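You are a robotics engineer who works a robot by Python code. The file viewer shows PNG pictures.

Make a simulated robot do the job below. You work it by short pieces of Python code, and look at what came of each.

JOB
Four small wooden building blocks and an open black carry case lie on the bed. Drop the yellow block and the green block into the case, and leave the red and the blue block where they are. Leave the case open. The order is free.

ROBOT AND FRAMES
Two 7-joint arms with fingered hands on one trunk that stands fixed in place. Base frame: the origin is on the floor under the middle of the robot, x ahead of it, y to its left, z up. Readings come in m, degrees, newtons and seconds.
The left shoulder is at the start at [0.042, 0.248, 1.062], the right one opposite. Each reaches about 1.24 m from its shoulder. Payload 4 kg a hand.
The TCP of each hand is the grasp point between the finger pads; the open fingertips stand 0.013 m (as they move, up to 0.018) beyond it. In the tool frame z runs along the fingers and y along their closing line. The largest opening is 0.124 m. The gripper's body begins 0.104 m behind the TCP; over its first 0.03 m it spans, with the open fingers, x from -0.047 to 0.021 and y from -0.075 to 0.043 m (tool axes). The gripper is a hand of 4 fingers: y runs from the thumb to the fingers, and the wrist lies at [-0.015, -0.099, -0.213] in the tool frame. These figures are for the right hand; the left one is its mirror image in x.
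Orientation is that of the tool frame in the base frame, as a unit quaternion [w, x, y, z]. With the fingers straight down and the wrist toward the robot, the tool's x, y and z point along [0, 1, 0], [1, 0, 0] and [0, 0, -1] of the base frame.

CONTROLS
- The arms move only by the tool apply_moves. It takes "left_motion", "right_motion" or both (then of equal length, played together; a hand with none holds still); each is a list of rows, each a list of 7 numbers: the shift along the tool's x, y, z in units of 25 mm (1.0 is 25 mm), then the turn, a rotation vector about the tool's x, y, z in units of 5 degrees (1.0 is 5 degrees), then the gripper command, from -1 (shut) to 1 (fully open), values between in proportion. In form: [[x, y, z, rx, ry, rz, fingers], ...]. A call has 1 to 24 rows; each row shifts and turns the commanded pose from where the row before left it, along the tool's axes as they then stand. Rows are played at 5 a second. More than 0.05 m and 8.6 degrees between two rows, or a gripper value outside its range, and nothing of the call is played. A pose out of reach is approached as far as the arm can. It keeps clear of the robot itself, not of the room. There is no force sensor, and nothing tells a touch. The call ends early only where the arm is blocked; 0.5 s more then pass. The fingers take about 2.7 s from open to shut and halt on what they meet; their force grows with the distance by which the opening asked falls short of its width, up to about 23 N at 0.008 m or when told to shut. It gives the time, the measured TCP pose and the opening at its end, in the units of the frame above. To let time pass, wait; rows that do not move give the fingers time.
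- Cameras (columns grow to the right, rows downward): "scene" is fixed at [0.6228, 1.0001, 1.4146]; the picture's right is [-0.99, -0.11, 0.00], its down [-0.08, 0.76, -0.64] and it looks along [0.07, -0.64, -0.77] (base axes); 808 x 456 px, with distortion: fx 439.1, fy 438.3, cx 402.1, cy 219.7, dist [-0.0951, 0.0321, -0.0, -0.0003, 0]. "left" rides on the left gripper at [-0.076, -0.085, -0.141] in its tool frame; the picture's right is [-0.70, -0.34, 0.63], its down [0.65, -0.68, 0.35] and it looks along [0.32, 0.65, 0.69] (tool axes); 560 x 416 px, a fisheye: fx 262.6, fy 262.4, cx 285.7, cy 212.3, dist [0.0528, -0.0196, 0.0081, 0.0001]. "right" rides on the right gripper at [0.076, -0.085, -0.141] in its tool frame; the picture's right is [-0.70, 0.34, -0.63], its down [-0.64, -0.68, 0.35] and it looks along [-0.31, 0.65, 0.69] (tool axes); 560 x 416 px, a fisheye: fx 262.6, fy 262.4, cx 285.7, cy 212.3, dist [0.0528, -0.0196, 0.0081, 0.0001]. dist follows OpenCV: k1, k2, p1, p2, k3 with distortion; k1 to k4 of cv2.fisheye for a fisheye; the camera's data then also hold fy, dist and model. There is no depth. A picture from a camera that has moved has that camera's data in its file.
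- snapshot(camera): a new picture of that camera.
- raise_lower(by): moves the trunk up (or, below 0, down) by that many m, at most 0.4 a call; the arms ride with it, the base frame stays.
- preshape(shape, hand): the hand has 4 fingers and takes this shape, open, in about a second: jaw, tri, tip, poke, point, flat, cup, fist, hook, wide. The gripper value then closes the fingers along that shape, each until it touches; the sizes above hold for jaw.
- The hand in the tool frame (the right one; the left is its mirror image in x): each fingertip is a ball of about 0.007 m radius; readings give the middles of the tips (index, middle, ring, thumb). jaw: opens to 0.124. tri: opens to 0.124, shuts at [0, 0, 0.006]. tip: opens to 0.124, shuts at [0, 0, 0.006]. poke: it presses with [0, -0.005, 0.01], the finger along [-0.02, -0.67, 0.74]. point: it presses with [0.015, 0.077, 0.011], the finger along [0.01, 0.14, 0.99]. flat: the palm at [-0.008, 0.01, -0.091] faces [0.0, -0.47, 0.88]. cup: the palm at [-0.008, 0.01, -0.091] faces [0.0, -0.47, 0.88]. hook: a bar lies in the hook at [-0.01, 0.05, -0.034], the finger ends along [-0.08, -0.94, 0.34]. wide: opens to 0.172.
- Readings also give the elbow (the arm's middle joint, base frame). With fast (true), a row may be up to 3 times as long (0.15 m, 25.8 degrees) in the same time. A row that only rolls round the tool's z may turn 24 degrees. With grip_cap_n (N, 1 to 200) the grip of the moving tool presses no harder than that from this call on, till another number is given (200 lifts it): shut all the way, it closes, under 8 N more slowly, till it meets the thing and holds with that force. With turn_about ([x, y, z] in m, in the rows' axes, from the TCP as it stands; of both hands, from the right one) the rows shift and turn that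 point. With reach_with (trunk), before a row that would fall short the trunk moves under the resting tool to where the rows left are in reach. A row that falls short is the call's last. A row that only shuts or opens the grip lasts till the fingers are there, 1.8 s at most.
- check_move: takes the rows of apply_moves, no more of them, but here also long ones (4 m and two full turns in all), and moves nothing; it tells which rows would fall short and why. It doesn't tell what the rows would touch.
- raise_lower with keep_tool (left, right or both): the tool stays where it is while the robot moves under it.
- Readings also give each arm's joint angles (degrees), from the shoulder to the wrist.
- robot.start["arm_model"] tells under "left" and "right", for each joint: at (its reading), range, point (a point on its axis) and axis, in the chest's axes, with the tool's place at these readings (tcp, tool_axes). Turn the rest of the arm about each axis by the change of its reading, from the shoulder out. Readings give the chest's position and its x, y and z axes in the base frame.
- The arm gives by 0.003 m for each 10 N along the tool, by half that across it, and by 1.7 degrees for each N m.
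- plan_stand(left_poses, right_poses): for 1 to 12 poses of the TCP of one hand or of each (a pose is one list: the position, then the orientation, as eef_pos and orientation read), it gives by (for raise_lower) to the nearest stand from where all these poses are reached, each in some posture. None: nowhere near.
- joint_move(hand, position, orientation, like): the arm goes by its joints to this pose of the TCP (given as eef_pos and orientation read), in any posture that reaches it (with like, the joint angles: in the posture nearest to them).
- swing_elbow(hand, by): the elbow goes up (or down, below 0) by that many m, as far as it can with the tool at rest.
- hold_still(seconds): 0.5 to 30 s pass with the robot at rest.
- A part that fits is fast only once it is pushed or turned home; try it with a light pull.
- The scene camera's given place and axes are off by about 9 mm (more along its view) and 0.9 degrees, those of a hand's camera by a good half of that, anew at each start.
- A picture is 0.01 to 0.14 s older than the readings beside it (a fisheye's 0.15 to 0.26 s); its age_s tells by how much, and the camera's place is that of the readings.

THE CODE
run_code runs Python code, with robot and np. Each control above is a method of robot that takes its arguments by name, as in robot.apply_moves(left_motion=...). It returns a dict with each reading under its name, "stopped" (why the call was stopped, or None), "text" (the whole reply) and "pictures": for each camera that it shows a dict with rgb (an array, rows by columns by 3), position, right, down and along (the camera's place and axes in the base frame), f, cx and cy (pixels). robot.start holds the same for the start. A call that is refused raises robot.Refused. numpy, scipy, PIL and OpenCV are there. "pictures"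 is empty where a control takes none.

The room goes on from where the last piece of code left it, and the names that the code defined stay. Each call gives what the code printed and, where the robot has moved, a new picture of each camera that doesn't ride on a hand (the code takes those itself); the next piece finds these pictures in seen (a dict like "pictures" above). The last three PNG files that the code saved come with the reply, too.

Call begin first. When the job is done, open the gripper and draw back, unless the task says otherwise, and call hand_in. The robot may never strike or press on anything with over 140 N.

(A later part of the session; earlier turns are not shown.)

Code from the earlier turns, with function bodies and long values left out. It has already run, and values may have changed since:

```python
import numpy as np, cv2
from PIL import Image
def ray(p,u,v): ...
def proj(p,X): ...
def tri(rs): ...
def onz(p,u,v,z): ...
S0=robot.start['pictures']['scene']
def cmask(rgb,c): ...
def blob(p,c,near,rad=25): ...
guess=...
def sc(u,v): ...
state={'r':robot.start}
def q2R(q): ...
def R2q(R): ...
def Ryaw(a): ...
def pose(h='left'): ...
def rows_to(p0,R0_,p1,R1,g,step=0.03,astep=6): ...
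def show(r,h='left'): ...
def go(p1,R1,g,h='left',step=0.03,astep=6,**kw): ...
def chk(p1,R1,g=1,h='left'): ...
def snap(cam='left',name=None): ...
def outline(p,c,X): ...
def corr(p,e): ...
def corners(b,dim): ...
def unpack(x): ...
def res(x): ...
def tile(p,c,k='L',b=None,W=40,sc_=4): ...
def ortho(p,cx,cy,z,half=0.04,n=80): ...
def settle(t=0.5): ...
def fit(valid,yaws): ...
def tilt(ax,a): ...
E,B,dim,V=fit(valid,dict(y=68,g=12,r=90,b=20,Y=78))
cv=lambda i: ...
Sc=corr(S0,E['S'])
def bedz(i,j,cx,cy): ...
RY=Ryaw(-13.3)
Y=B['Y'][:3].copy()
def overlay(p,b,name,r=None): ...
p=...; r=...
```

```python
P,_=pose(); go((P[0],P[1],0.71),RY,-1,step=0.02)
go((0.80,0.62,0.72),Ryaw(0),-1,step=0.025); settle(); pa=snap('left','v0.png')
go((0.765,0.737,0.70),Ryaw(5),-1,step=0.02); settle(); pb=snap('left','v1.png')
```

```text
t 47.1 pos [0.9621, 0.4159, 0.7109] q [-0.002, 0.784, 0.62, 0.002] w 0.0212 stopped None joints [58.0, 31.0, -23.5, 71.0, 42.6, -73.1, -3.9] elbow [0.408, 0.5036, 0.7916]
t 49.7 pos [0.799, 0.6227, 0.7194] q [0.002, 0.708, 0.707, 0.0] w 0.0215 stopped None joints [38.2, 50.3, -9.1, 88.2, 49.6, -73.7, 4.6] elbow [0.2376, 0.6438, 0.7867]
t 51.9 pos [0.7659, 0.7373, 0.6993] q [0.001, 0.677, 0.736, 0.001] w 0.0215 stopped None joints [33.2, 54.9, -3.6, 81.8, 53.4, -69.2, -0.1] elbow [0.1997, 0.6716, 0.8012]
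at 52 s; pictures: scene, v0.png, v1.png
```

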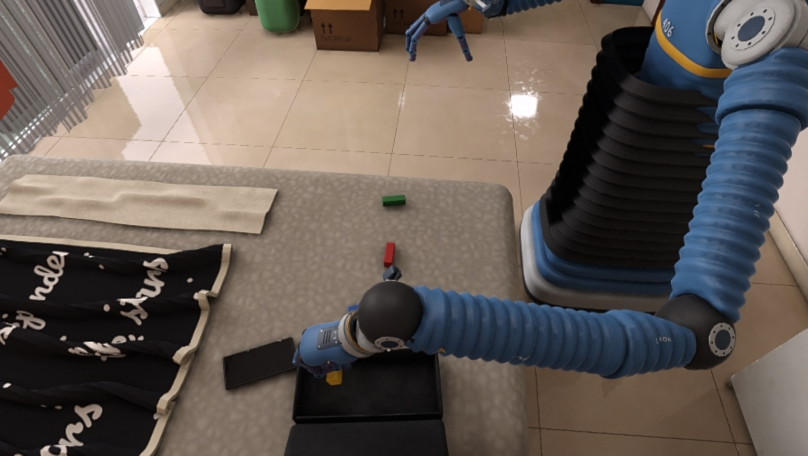

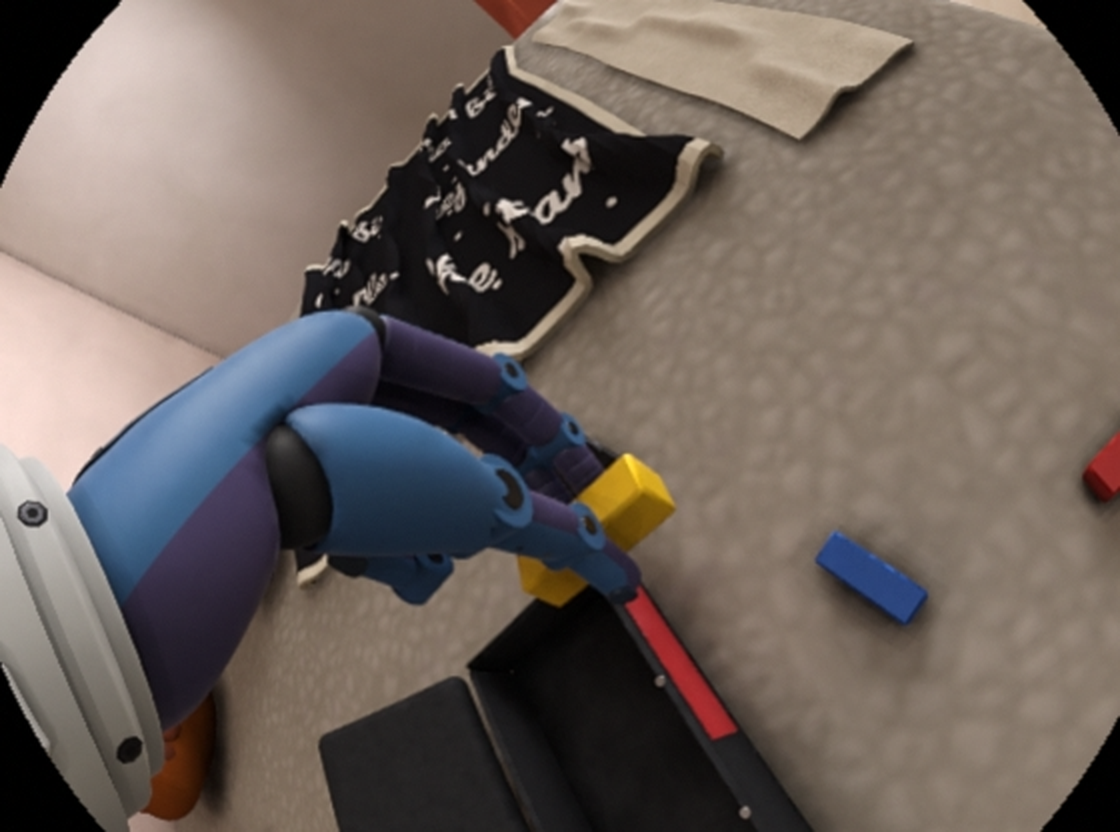

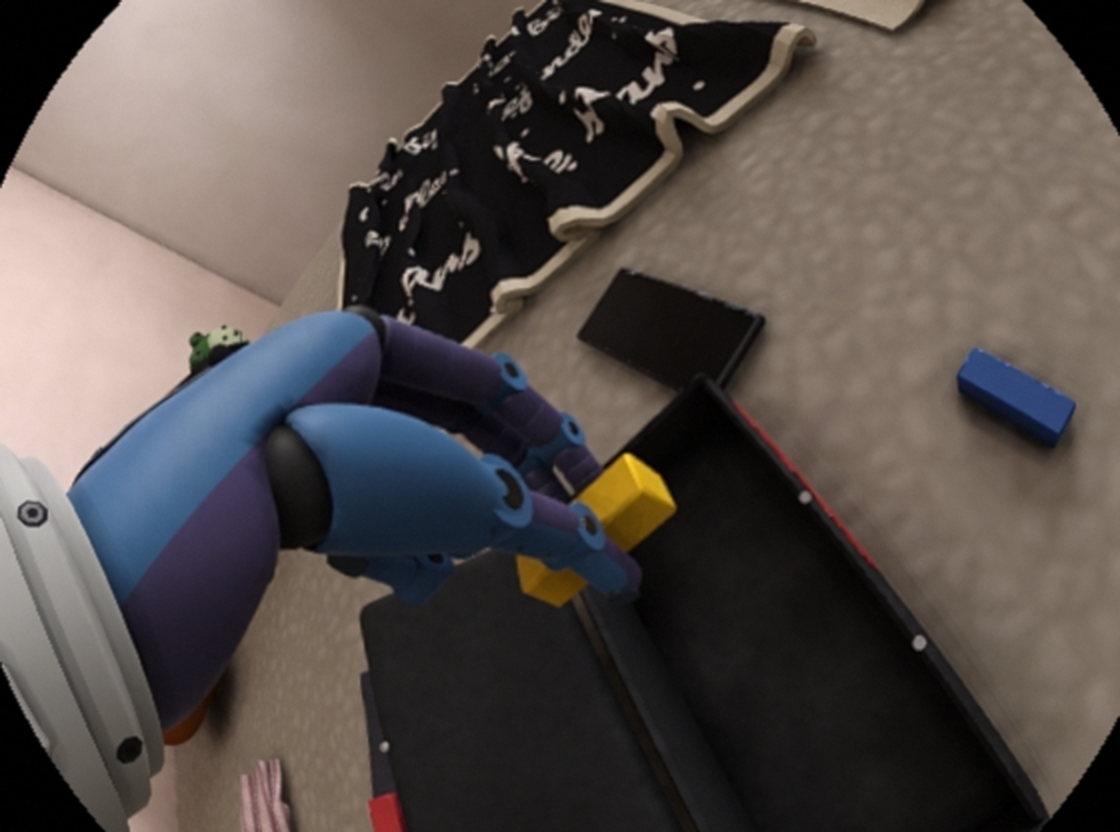

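```python
A_=corr(pa,E['L']);B_=corr(pb,E['L'])
h=lambda q,u,v: ray(q,(u+.5)/2-.5,(v+.5)/2-.5)
s1=tri([h(A_,660,681),h(B_,805,497),ray(Sc,*sc(670,803))]);s2=tri([h(A_,745,812),h(B_,920,643),ray(Sc,*sc(835,798))]);print(s1,s2)
print(tri([h(B_,703,376),ray(Sc,*sc(482,810))]),tri([h(A_,468,666),ray(Sc,*sc(452,1075))]))
zr=s1[0][2]
C=np.array([onz(Sc,*sc(*a),zr) for a in ((482,810),(1027,792),(1048,1060),(455,1075))]);print(C,C.mean(0))
```

```text
(array([0.7695, 0.6747, 0.6124]), [0.00043388228142489003, 0.0004100574815312869, 0.0003602199315976376]) (array([0.6906, 0.6638, 0.6121]), [0.0002753220321681104, 0.0004969871646283811, 0.0002986686211563473])
(array([0.8617, 0.686 , 0.6068]), [3.2526474398232516e-05, 3.252647439827521e-05]) (array([0.8445, 0.8109, 0.6085]), [0.0004856344900116447, 0.00048563449001164723])
[[0.86   0.6882 0.6124]
 [0.5986 0.6522 0.6124]
 [0.5823 0.7777 0.6124]
 [0.8426 0.8115 0.6124]] [0.7209 0.7324 0.6124]
at 52 s; pictures: none, as the robot has not moved
```

```python
RC=Ryaw(7.5)
go((0.762,0.738,0.595),RC,-1,step=0.015); r=settle(); show(r); snap('left','v0.png')
r=robot.apply_moves(left_motion=[[0,0,0,0,0,0,-0.45],[0,0,0,0,0,0,-0.2]]); r=settle(); show(r)
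go((0.762,0.738,0.72),RC,-0.2,step=0.02); settle(); snap('left','v1.png')
```

```text
t 54.8 pos [0.7623, 0.7375, 0.5947] q [0.001, 0.659, 0.752, 0.0] w 0.0215 stopped None joints [28.7, 51.1, -4.2, 77.9, 49.3, -61.5, 0.8] elbow [0.1903, 0.6517, 0.7652]
t 55.3 pos [0.7622, 0.7374, 0.5946] q [0.002, 0.659, 0.752, 0.0] w 0.0215 stopped None joints [28.7, 51.1, -4.2, 77.9, 49.3, -61.5, 0.8] elbow [0.1903, 0.6517, 0.7652]
t 57.8 pos [0.7622, 0.7374, 0.5947] q [0.002, 0.659, 0.752, 0.0] w 0.0508 stopped None joints [28.7, 51.1, -4.2, 77.9, 49.3, -61.5, 0.8] elbow [0.1903, 0.6517, 0.7652]
t 59.7 pos [0.7628, 0.7374, 0.7203] q [-0.003, 0.659, 0.752, 0.002] w 0.0508 stopped None joints [33.6, 55.7, -3.3, 83.7, 51.5, -71.3, 3.9] elbow [0.1976, 0.6775, 0.8083]
at 60 s; pictures: scene, v0.png, v1.png
```

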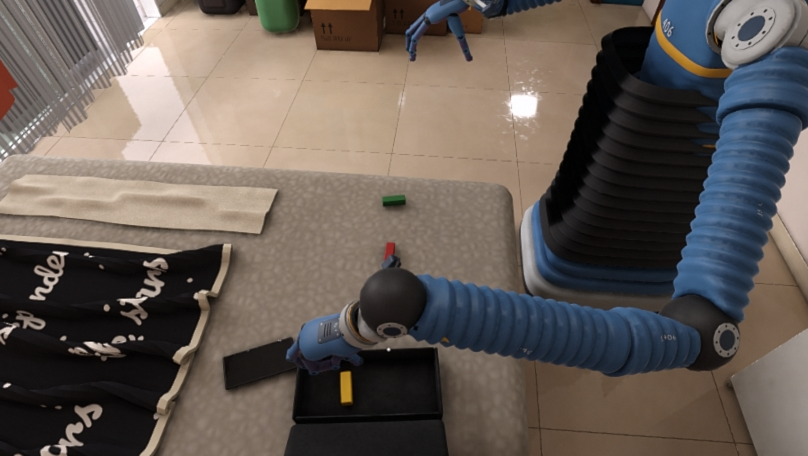

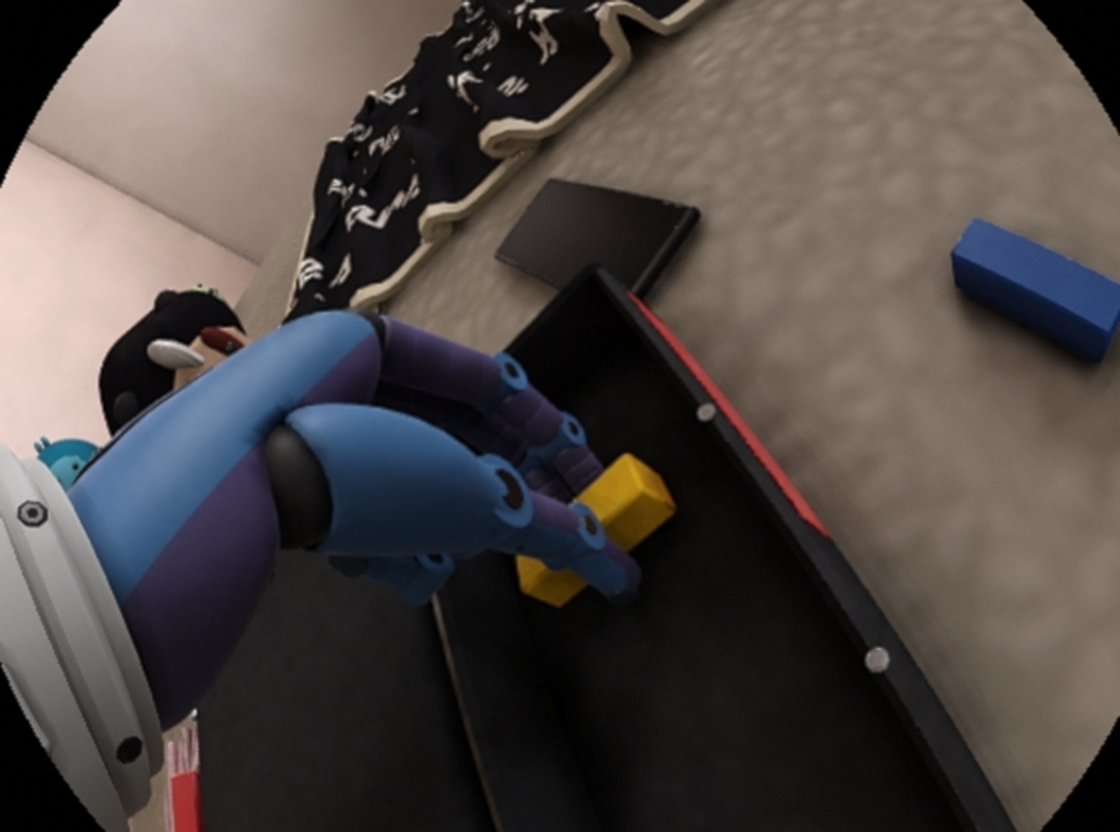

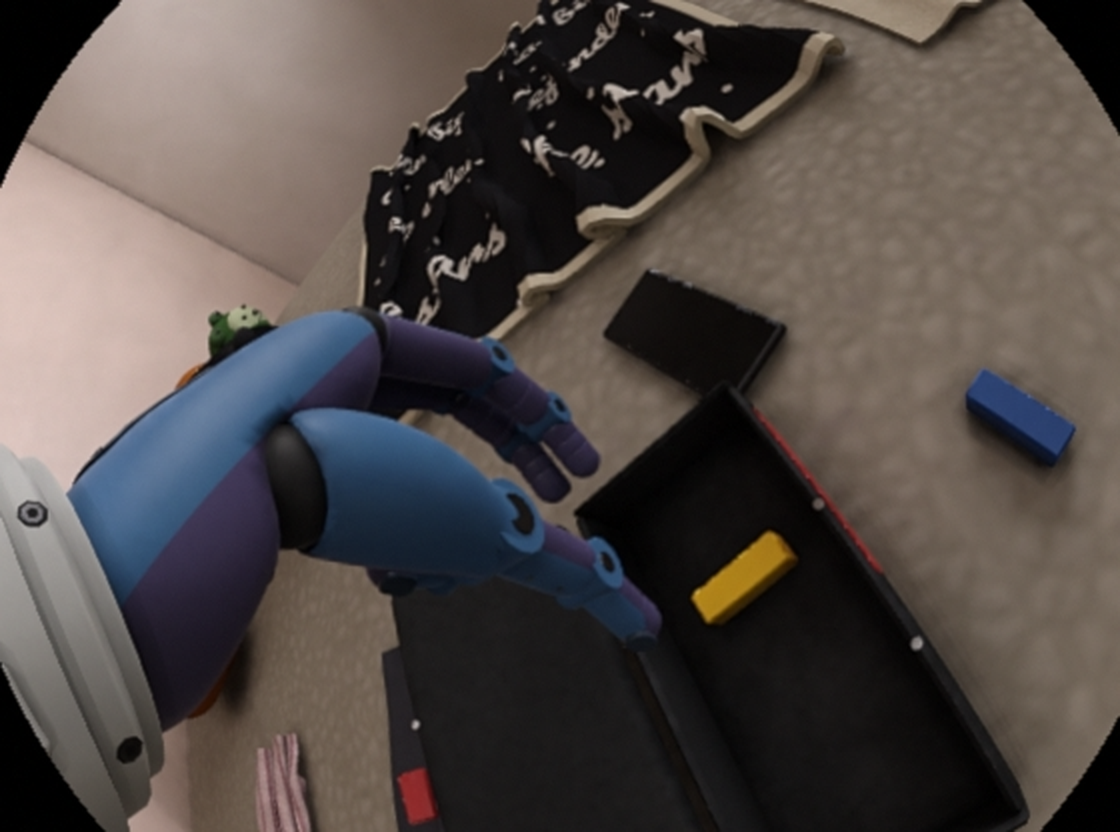

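```python
G=B['g'][:3].copy(); RG=Ryaw(-77.4)
go((G[0],G[1],0.70),RG,-0.1); settle(); p=snap('left'); overlay(p,B['g'],'v0.png')
go((G[0],G[1],0.615),RG,-0.1,step=0.015); r=settle(); show(r); p=snap('left'); overlay(p,B['g'],'v1.png')
```

```text
t 64.7 pos [0.7338, 0.2405, 0.6986] q [0.0, 0.994, 0.112, 0.0] w 0.0558 stopped None joints [45.9, 36.7, -27.7, 99.9, 76.1, -87.2, -41.2] elbow [0.3283, 0.545, 0.7408]
t 66.8 pos [0.7301, 0.2366, 0.6163] q [0.0, 0.994, 0.107, 0.0] w 0.0558 stopped None joints [41.1, 35.9, -29.3, 96.8, 73.8, -82.0, -46.3] elbow [0.2994, 0.539, 0.7138]
t 67.3 pos [0.73, 0.2366, 0.6163] q [0.0, 0.994, 0.107, 0.0] w 0.0558 stopped None joints [41.1, 35.9, -29.3, 96.8, 73.8, -82.0, -46.3] elbow [0.2994, 0.539, 0.7138]
at 67 s; pictures: scene, v0.png, v1.png
```

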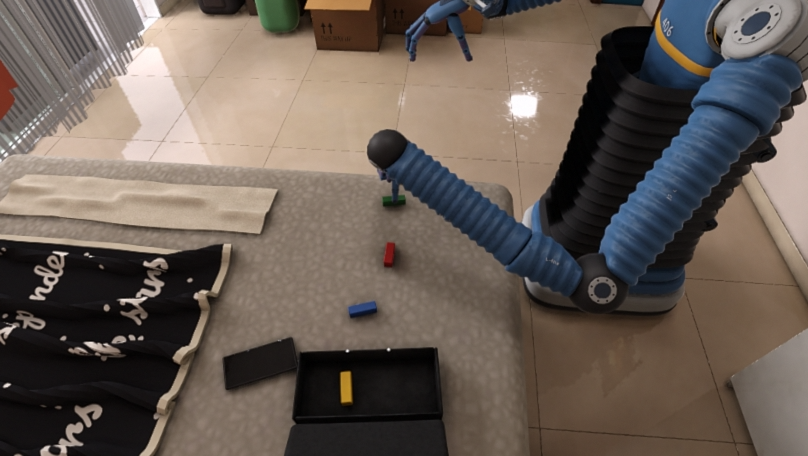

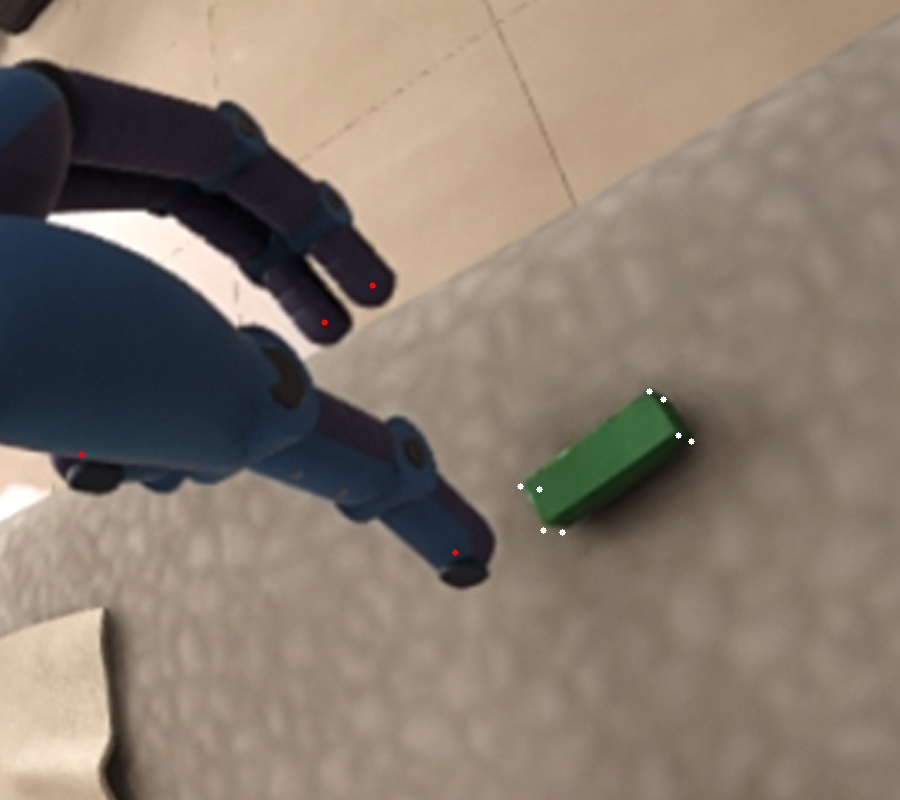

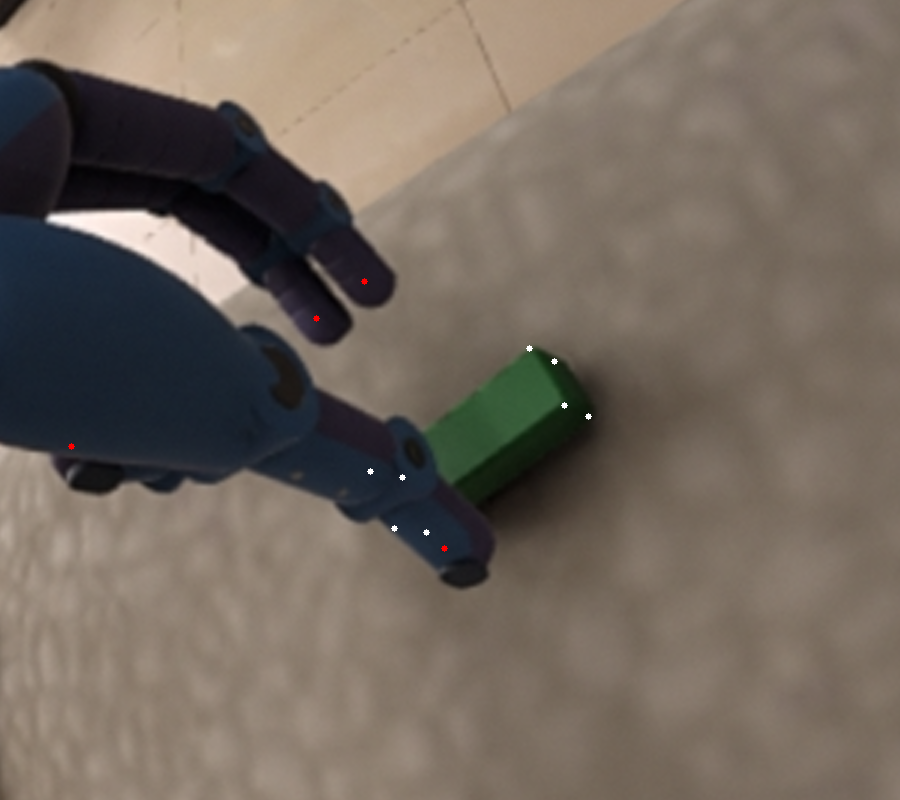

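```python
go((G[0],G[1],0.586),RG,-0.1,step=0.01); r=settle()
go((G[0],G[1],0.5758),RG,-0.1,step=0.005); r=settle(); show(r)
p=snap('left'); overlay(p,B['g'],'v1.png')
```

```text
t 68.5 pos [0.7291, 0.2389, 0.5857] q [0.001, 0.994, 0.112, -0.002] w 0.0558 stopped None joints [39.7, 35.5, -29.7, 95.0, 73.0, -80.0, -48.0] elbow [0.2928, 0.5351, 0.7062]
t 69.9 pos [0.7308, 0.2393, 0.5767] q [0.001, 0.994, 0.107, 0.001] w 0.0558 stopped None joints [39.2, 35.4, -29.9, 94.4, 72.8, -79.3, -49.4] elbow [0.2887, 0.5354, 0.7034]
t 70.4 pos [0.731, 0.2394, 0.5772] q [0.001, 0.994, 0.107, 0.002] w 0.0558 stopped None joints [39.3, 35.4, -29.9, 94.4, 72.8, -79.3, -49.4] elbow [0.2887, 0.5354, 0.7034]
at 70 s; pictures: scene, v1.png
```

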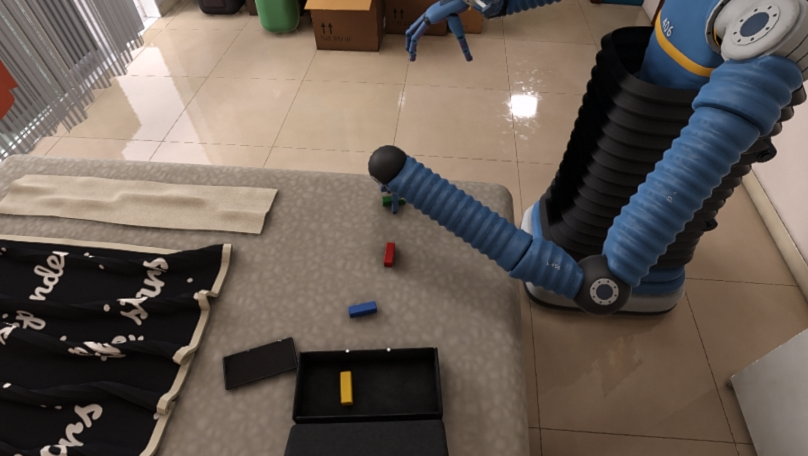

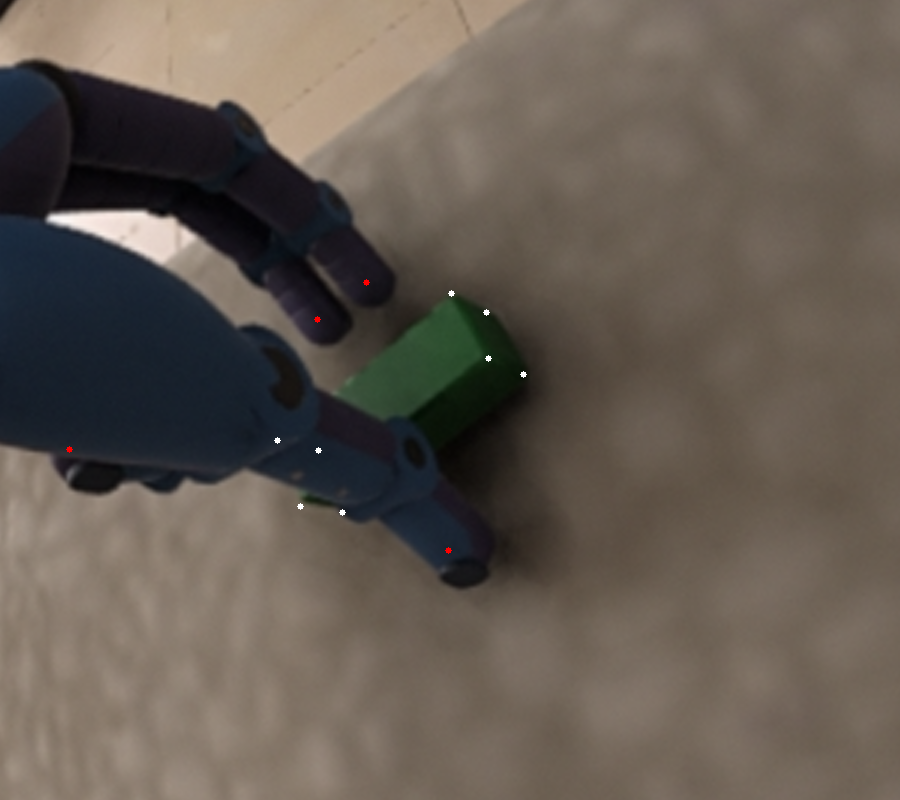

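```python
r=robot.apply_moves(left_motion=[[0,0,0.08,0,0,0,-0.3],[0,0,0,0,0,0,-0.5],[0,0,0,0,0,0,-1]],grip_cap_n=10); r=settle(); show(r); print(r['left_fingertips'])
if 0.010<r['left_width']<0.027:
    P,_=pose(); go((P[0],P[1],0.64),RG,-1,step=0.012); r=settle(); show(r)
p=snap('left'); overlay(p,None,'v1.png')
```

```text
t 72.6 pos [0.7317, 0.2388, 0.5737] q [0.002, 0.994, 0.107, 0.002] w 0.0205 stopped None joints [39.3, 35.3, -29.9, 94.2, 72.9, -79.1, -49.6] elbow [0.2857, 0.5338, 0.7055]
[[-0.0094, 0.0196, 0.0046], [0.009, 0.02, 0.0043], [0.024, -0.0063, -0.0787], [-0.0001, -0.0142, 0.0068]]
t 74.1 pos [0.7316, 0.2397, 0.6404] q [-0.002, 0.994, 0.111, -0.002] w 0.0203 stopped None joints [42.6, 36.4, -29.0, 97.8, 74.4, -83.5, -44.4] elbow [0.306, 0.5416, 0.7263]
t 74.6 pos [0.7317, 0.2397, 0.6403] q [-0.003, 0.994, 0.11, -0.003] w 0.0203 stopped None joints [42.7, 36.4, -29.1, 97.8, 74.4, -83.6, -44.4] elbow [0.306, 0.5416, 0.7263]
at 75 s; pictures: scene, v1.png
```

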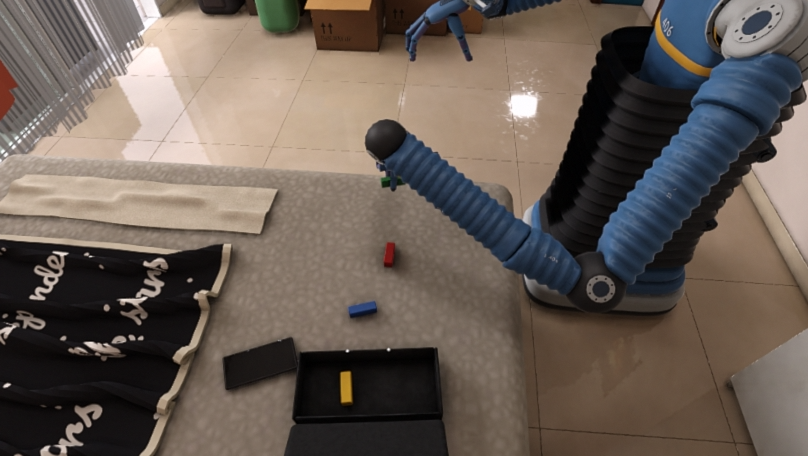

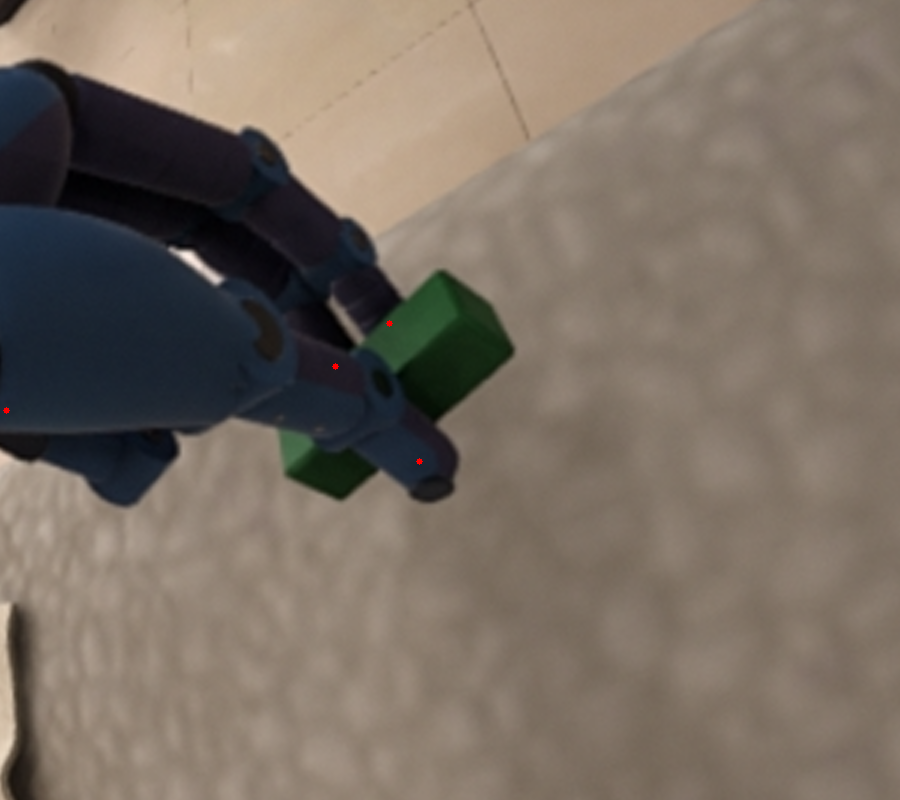

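```python
P,_=pose(); go((P[0],P[1],0.70),RG,-1,step=0.02)
go((0.695,0.729,0.70),RC,-1,step=0.022,astep=4); r=settle(); show(r); snap('left','v1.png')
```

```text
t 75.8 pos [0.7308, 0.2375, 0.7014] q [0.003, 0.994, 0.11, 0.002] w 0.0203 stopped None joints [45.7, 37.0, -27.9, 100.5, 76.5, -86.6, -40.9] elbow [0.3195, 0.5517, 0.7421]
t 80.9 pos [0.6931, 0.7291, 0.7028] q [0.0, 0.658, 0.753, 0.003] w 0.023 stopped None joints [18.7, 58.6, 6.0, 93.5, 53.4, -69.6, 7.6] elbow [0.1228, 0.694, 0.8019]
t 81.4 pos [0.6929, 0.7291, 0.7027] q [-0.002, 0.659, 0.752, 0.005] w 0.023 stopped None joints [18.7, 58.6, 5.9, 93.5, 53.3, -69.6, 7.5] elbow [0.1241, 0.6904, 0.8028]
at 81 s; pictures: scene, v1.png
```

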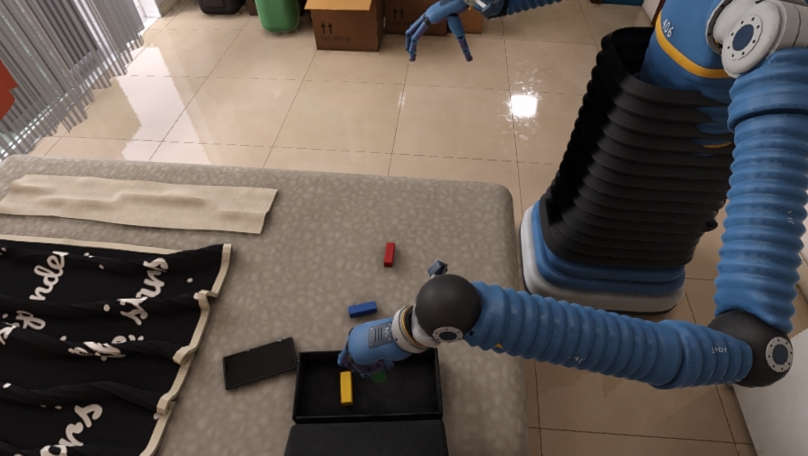

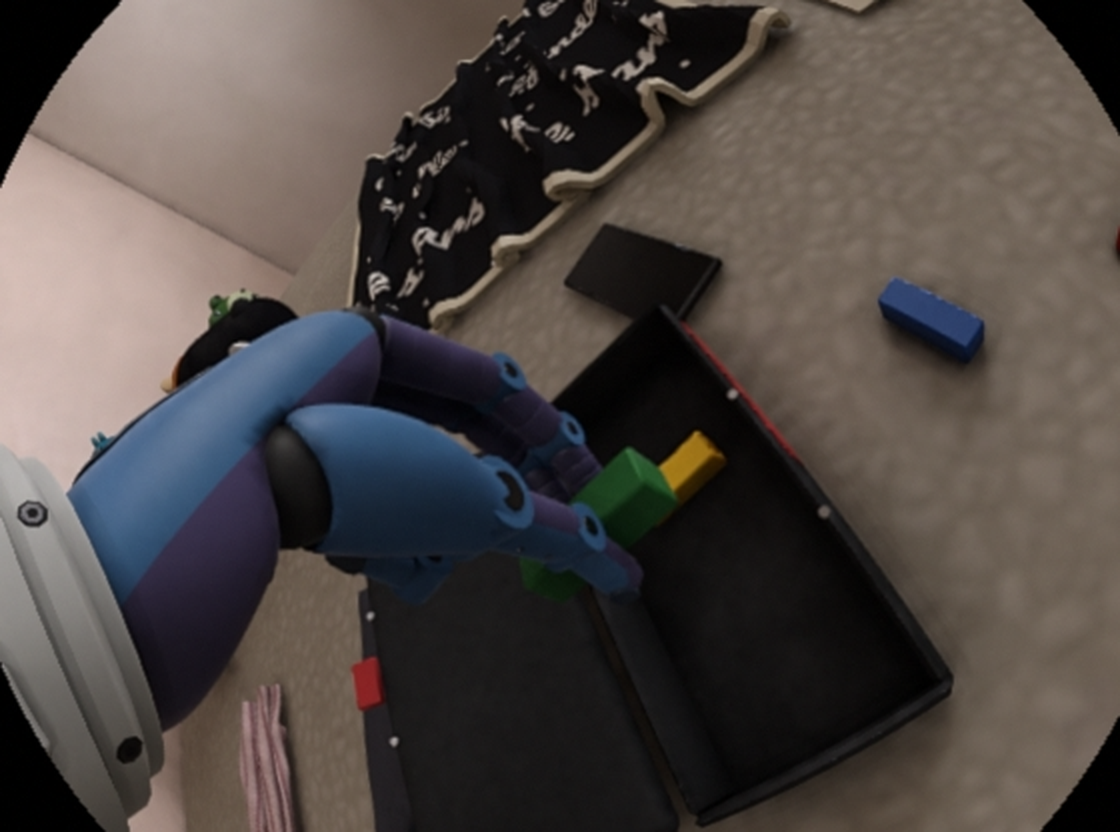

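```python
go((0.695,0.729,0.595),RC,-1,step=0.015); r=settle(); show(r)
r=robot.apply_moves(left_motion=[[0,0,0,0,0,0,-0.45],[0,0,0,0,0,0,-0.2]]); r=settle(); show(r)
go((0.695,0.729,0.74),RC,-0.2,step=0.02); settle(); snap('left','v1.png')
```

```text
t 83.4 pos [0.6955, 0.728, 0.5909] q [0.0, 0.659, 0.752, -0.001] w 0.0227 stopped None joints [16.2, 53.6, 3.3, 87.8, 50.4, -61.6, 4.3] elbow [0.1173, 0.667, 0.7604]
t 83.9 pos [0.6955, 0.7281, 0.591] q [-0.001, 0.659, 0.752, -0.001] w 0.0227 stopped None joints [16.2, 53.6, 3.3, 87.8, 50.4, -61.6, 4.3] elbow [0.1173, 0.667, 0.7604]
t 86.3 pos [0.6955, 0.7281, 0.5911] q [-0.001, 0.659, 0.752, -0.001] w 0.0509 stopped None joints [16.2, 53.6, 3.3, 87.8, 50.4, -61.6, 4.3] elbow [0.1173, 0.667, 0.7604]
t 88.3 pos [0.6966, 0.7335, 0.7413] q [-0.001, 0.659, 0.752, -0.001] w 0.0511 stopped None joints [21.4, 60.2, 5.7, 93.4, 55.5, -72.3, 7.7] elbow [0.1326, 0.7014, 0.8195]
at 89 s; pictures: scene, v1.png
```

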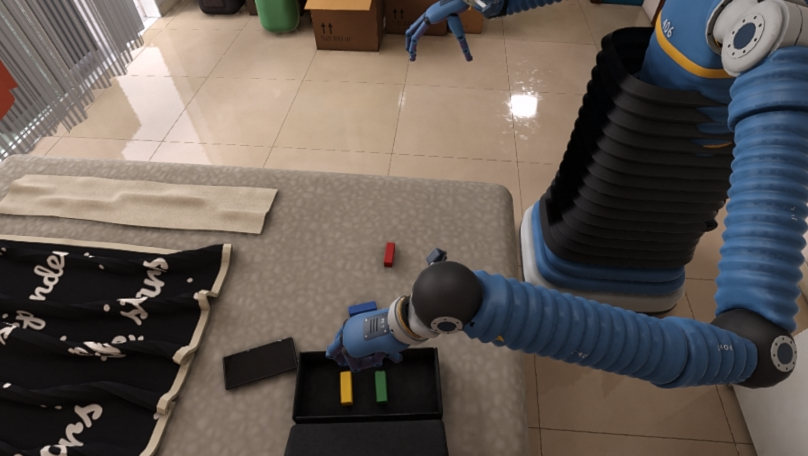

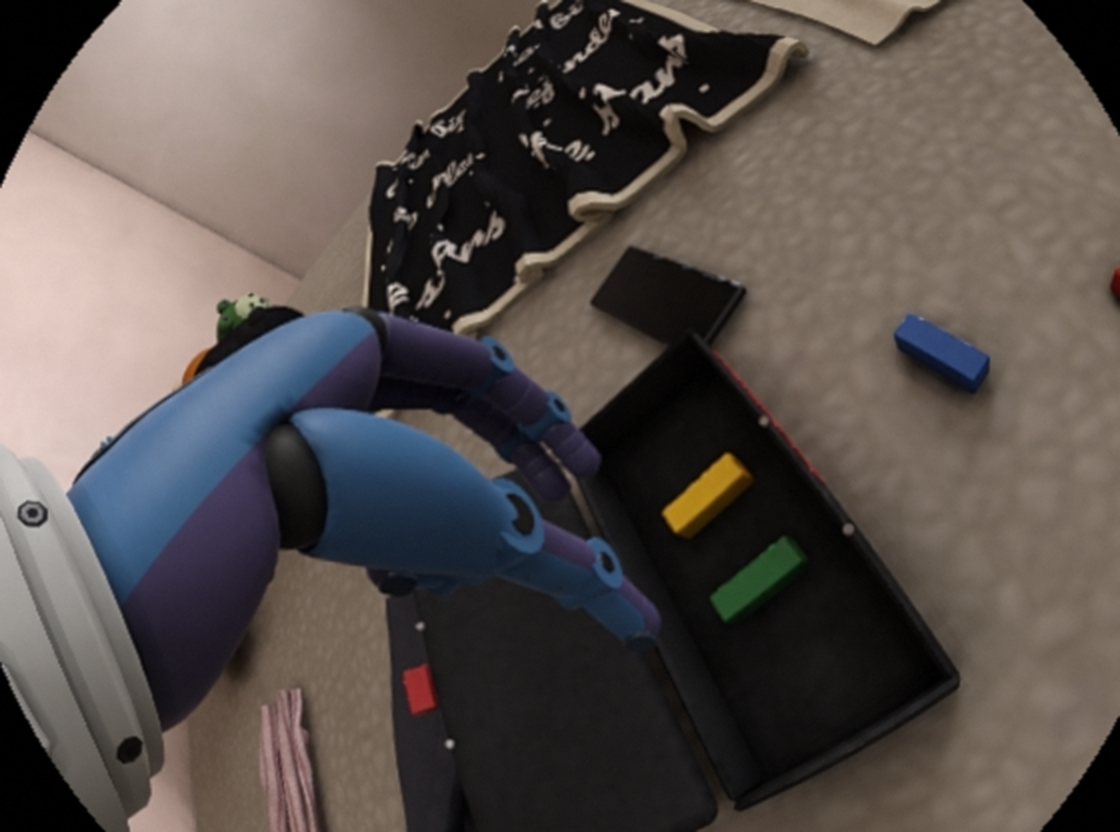

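```python
go((0.66,0.68,0.86),Ryaw(0),1)
go((0.54,0.60,0.90),Ryaw(0),1); r=settle(2); show(r)
s=snap('scene'); snap('left','v1.png')
for c in 'rb':
    a=blob(S0,c,np.array(guess[c][0]))[0]; b=blob(s,c,np.array(guess[c][0]))[0]; print(c,a,b)
Image.fromarray(np.hstack([S0['rgb'][150:456,180:560],s['rgb'][150:456,180:560]])).resize((1520,612),Image.LANCZOS).save('cmp.png')
```

```text
t 90.3 pos [0.6569, 0.6772, 0.8583] q [0.002, 0.707, 0.707, -0.001] w 0.1065 stopped None joints [21.6, 65.6, 10.8, 103.7, 64.6, -80.9, 8.2] elbow [0.1239, 0.7226, 0.8634]
t 92.6 pos [0.5409, 0.6008, 0.9024] q [-0.001, 0.706, 0.708, 0.002] w 0.12 stopped None joints [7.1, 61.8, 30.7, 123.2, 65.3, -92.4, 16.2] elbow [0.0658, 0.7153, 0.8291]
t 94.6 pos [0.5408, 0.6007, 0.9021] q [-0.001, 0.706, 0.708, 0.002] w 0.12 stopped None joints [7.1, 61.8, 30.7, 123.2, 65.3, -92.4, 16.2] elbow [0.0649, 0.7169, 0.8344]
r [389.1553 254.5777] [389.1553 254.5777]
b [362.2743 309.0929] [362.2412 309.0482]
at 95 s; pictures: scene, v1.png, cmp.png
```

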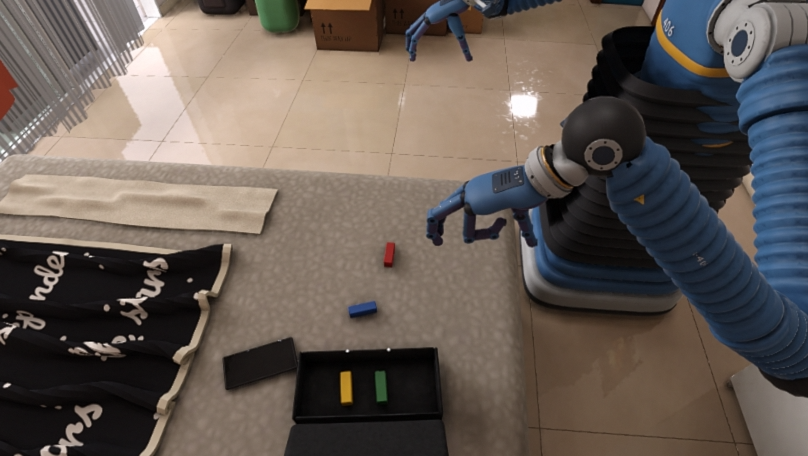

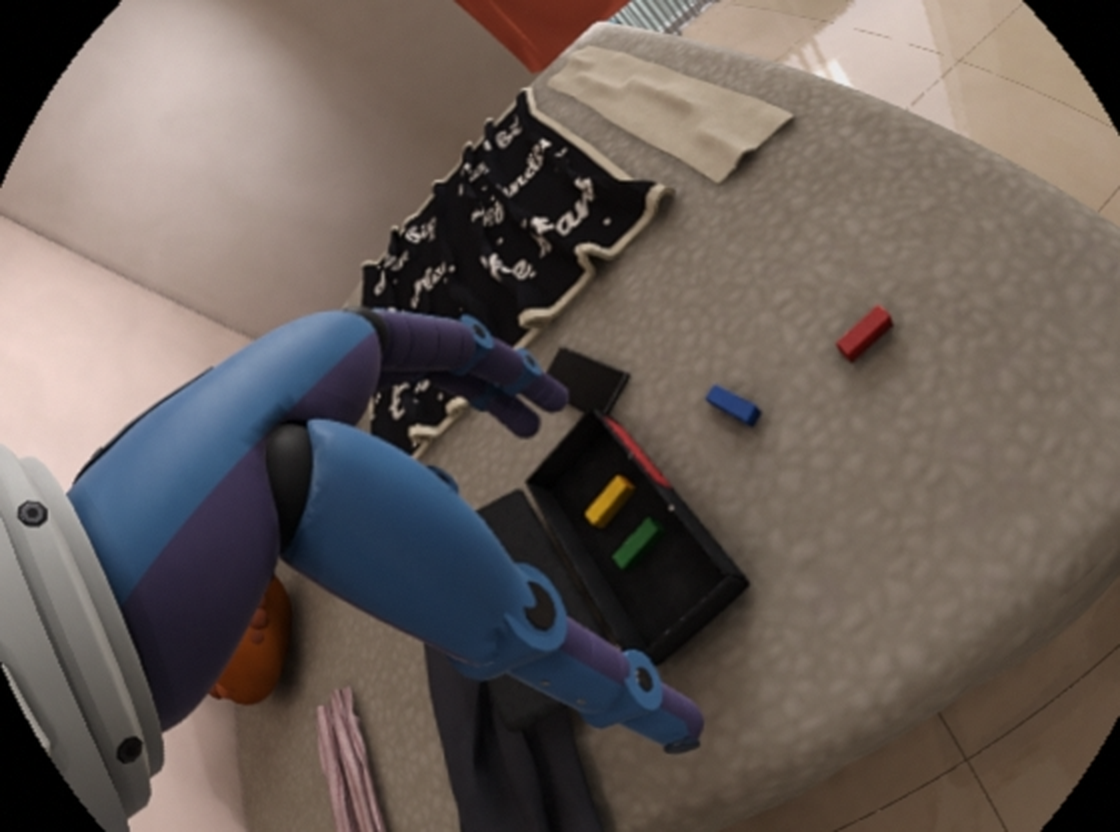

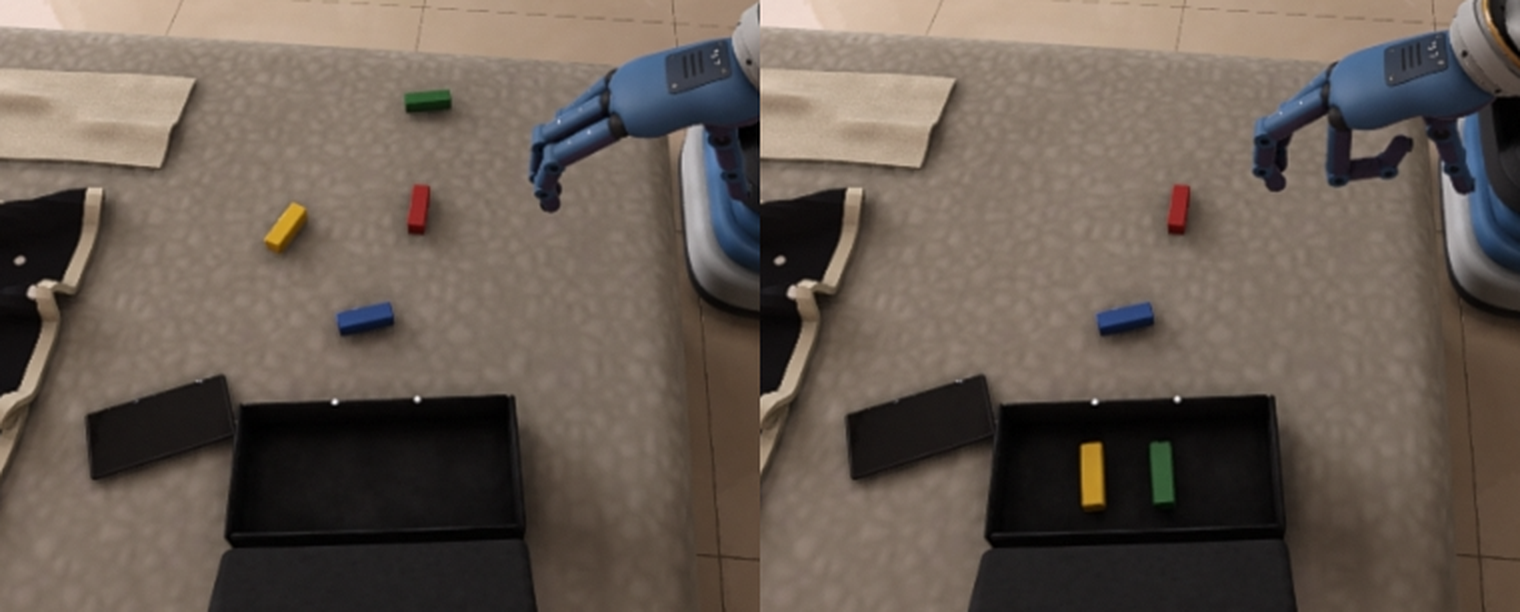

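Request:
hand_in()

```text
Handed in.
```

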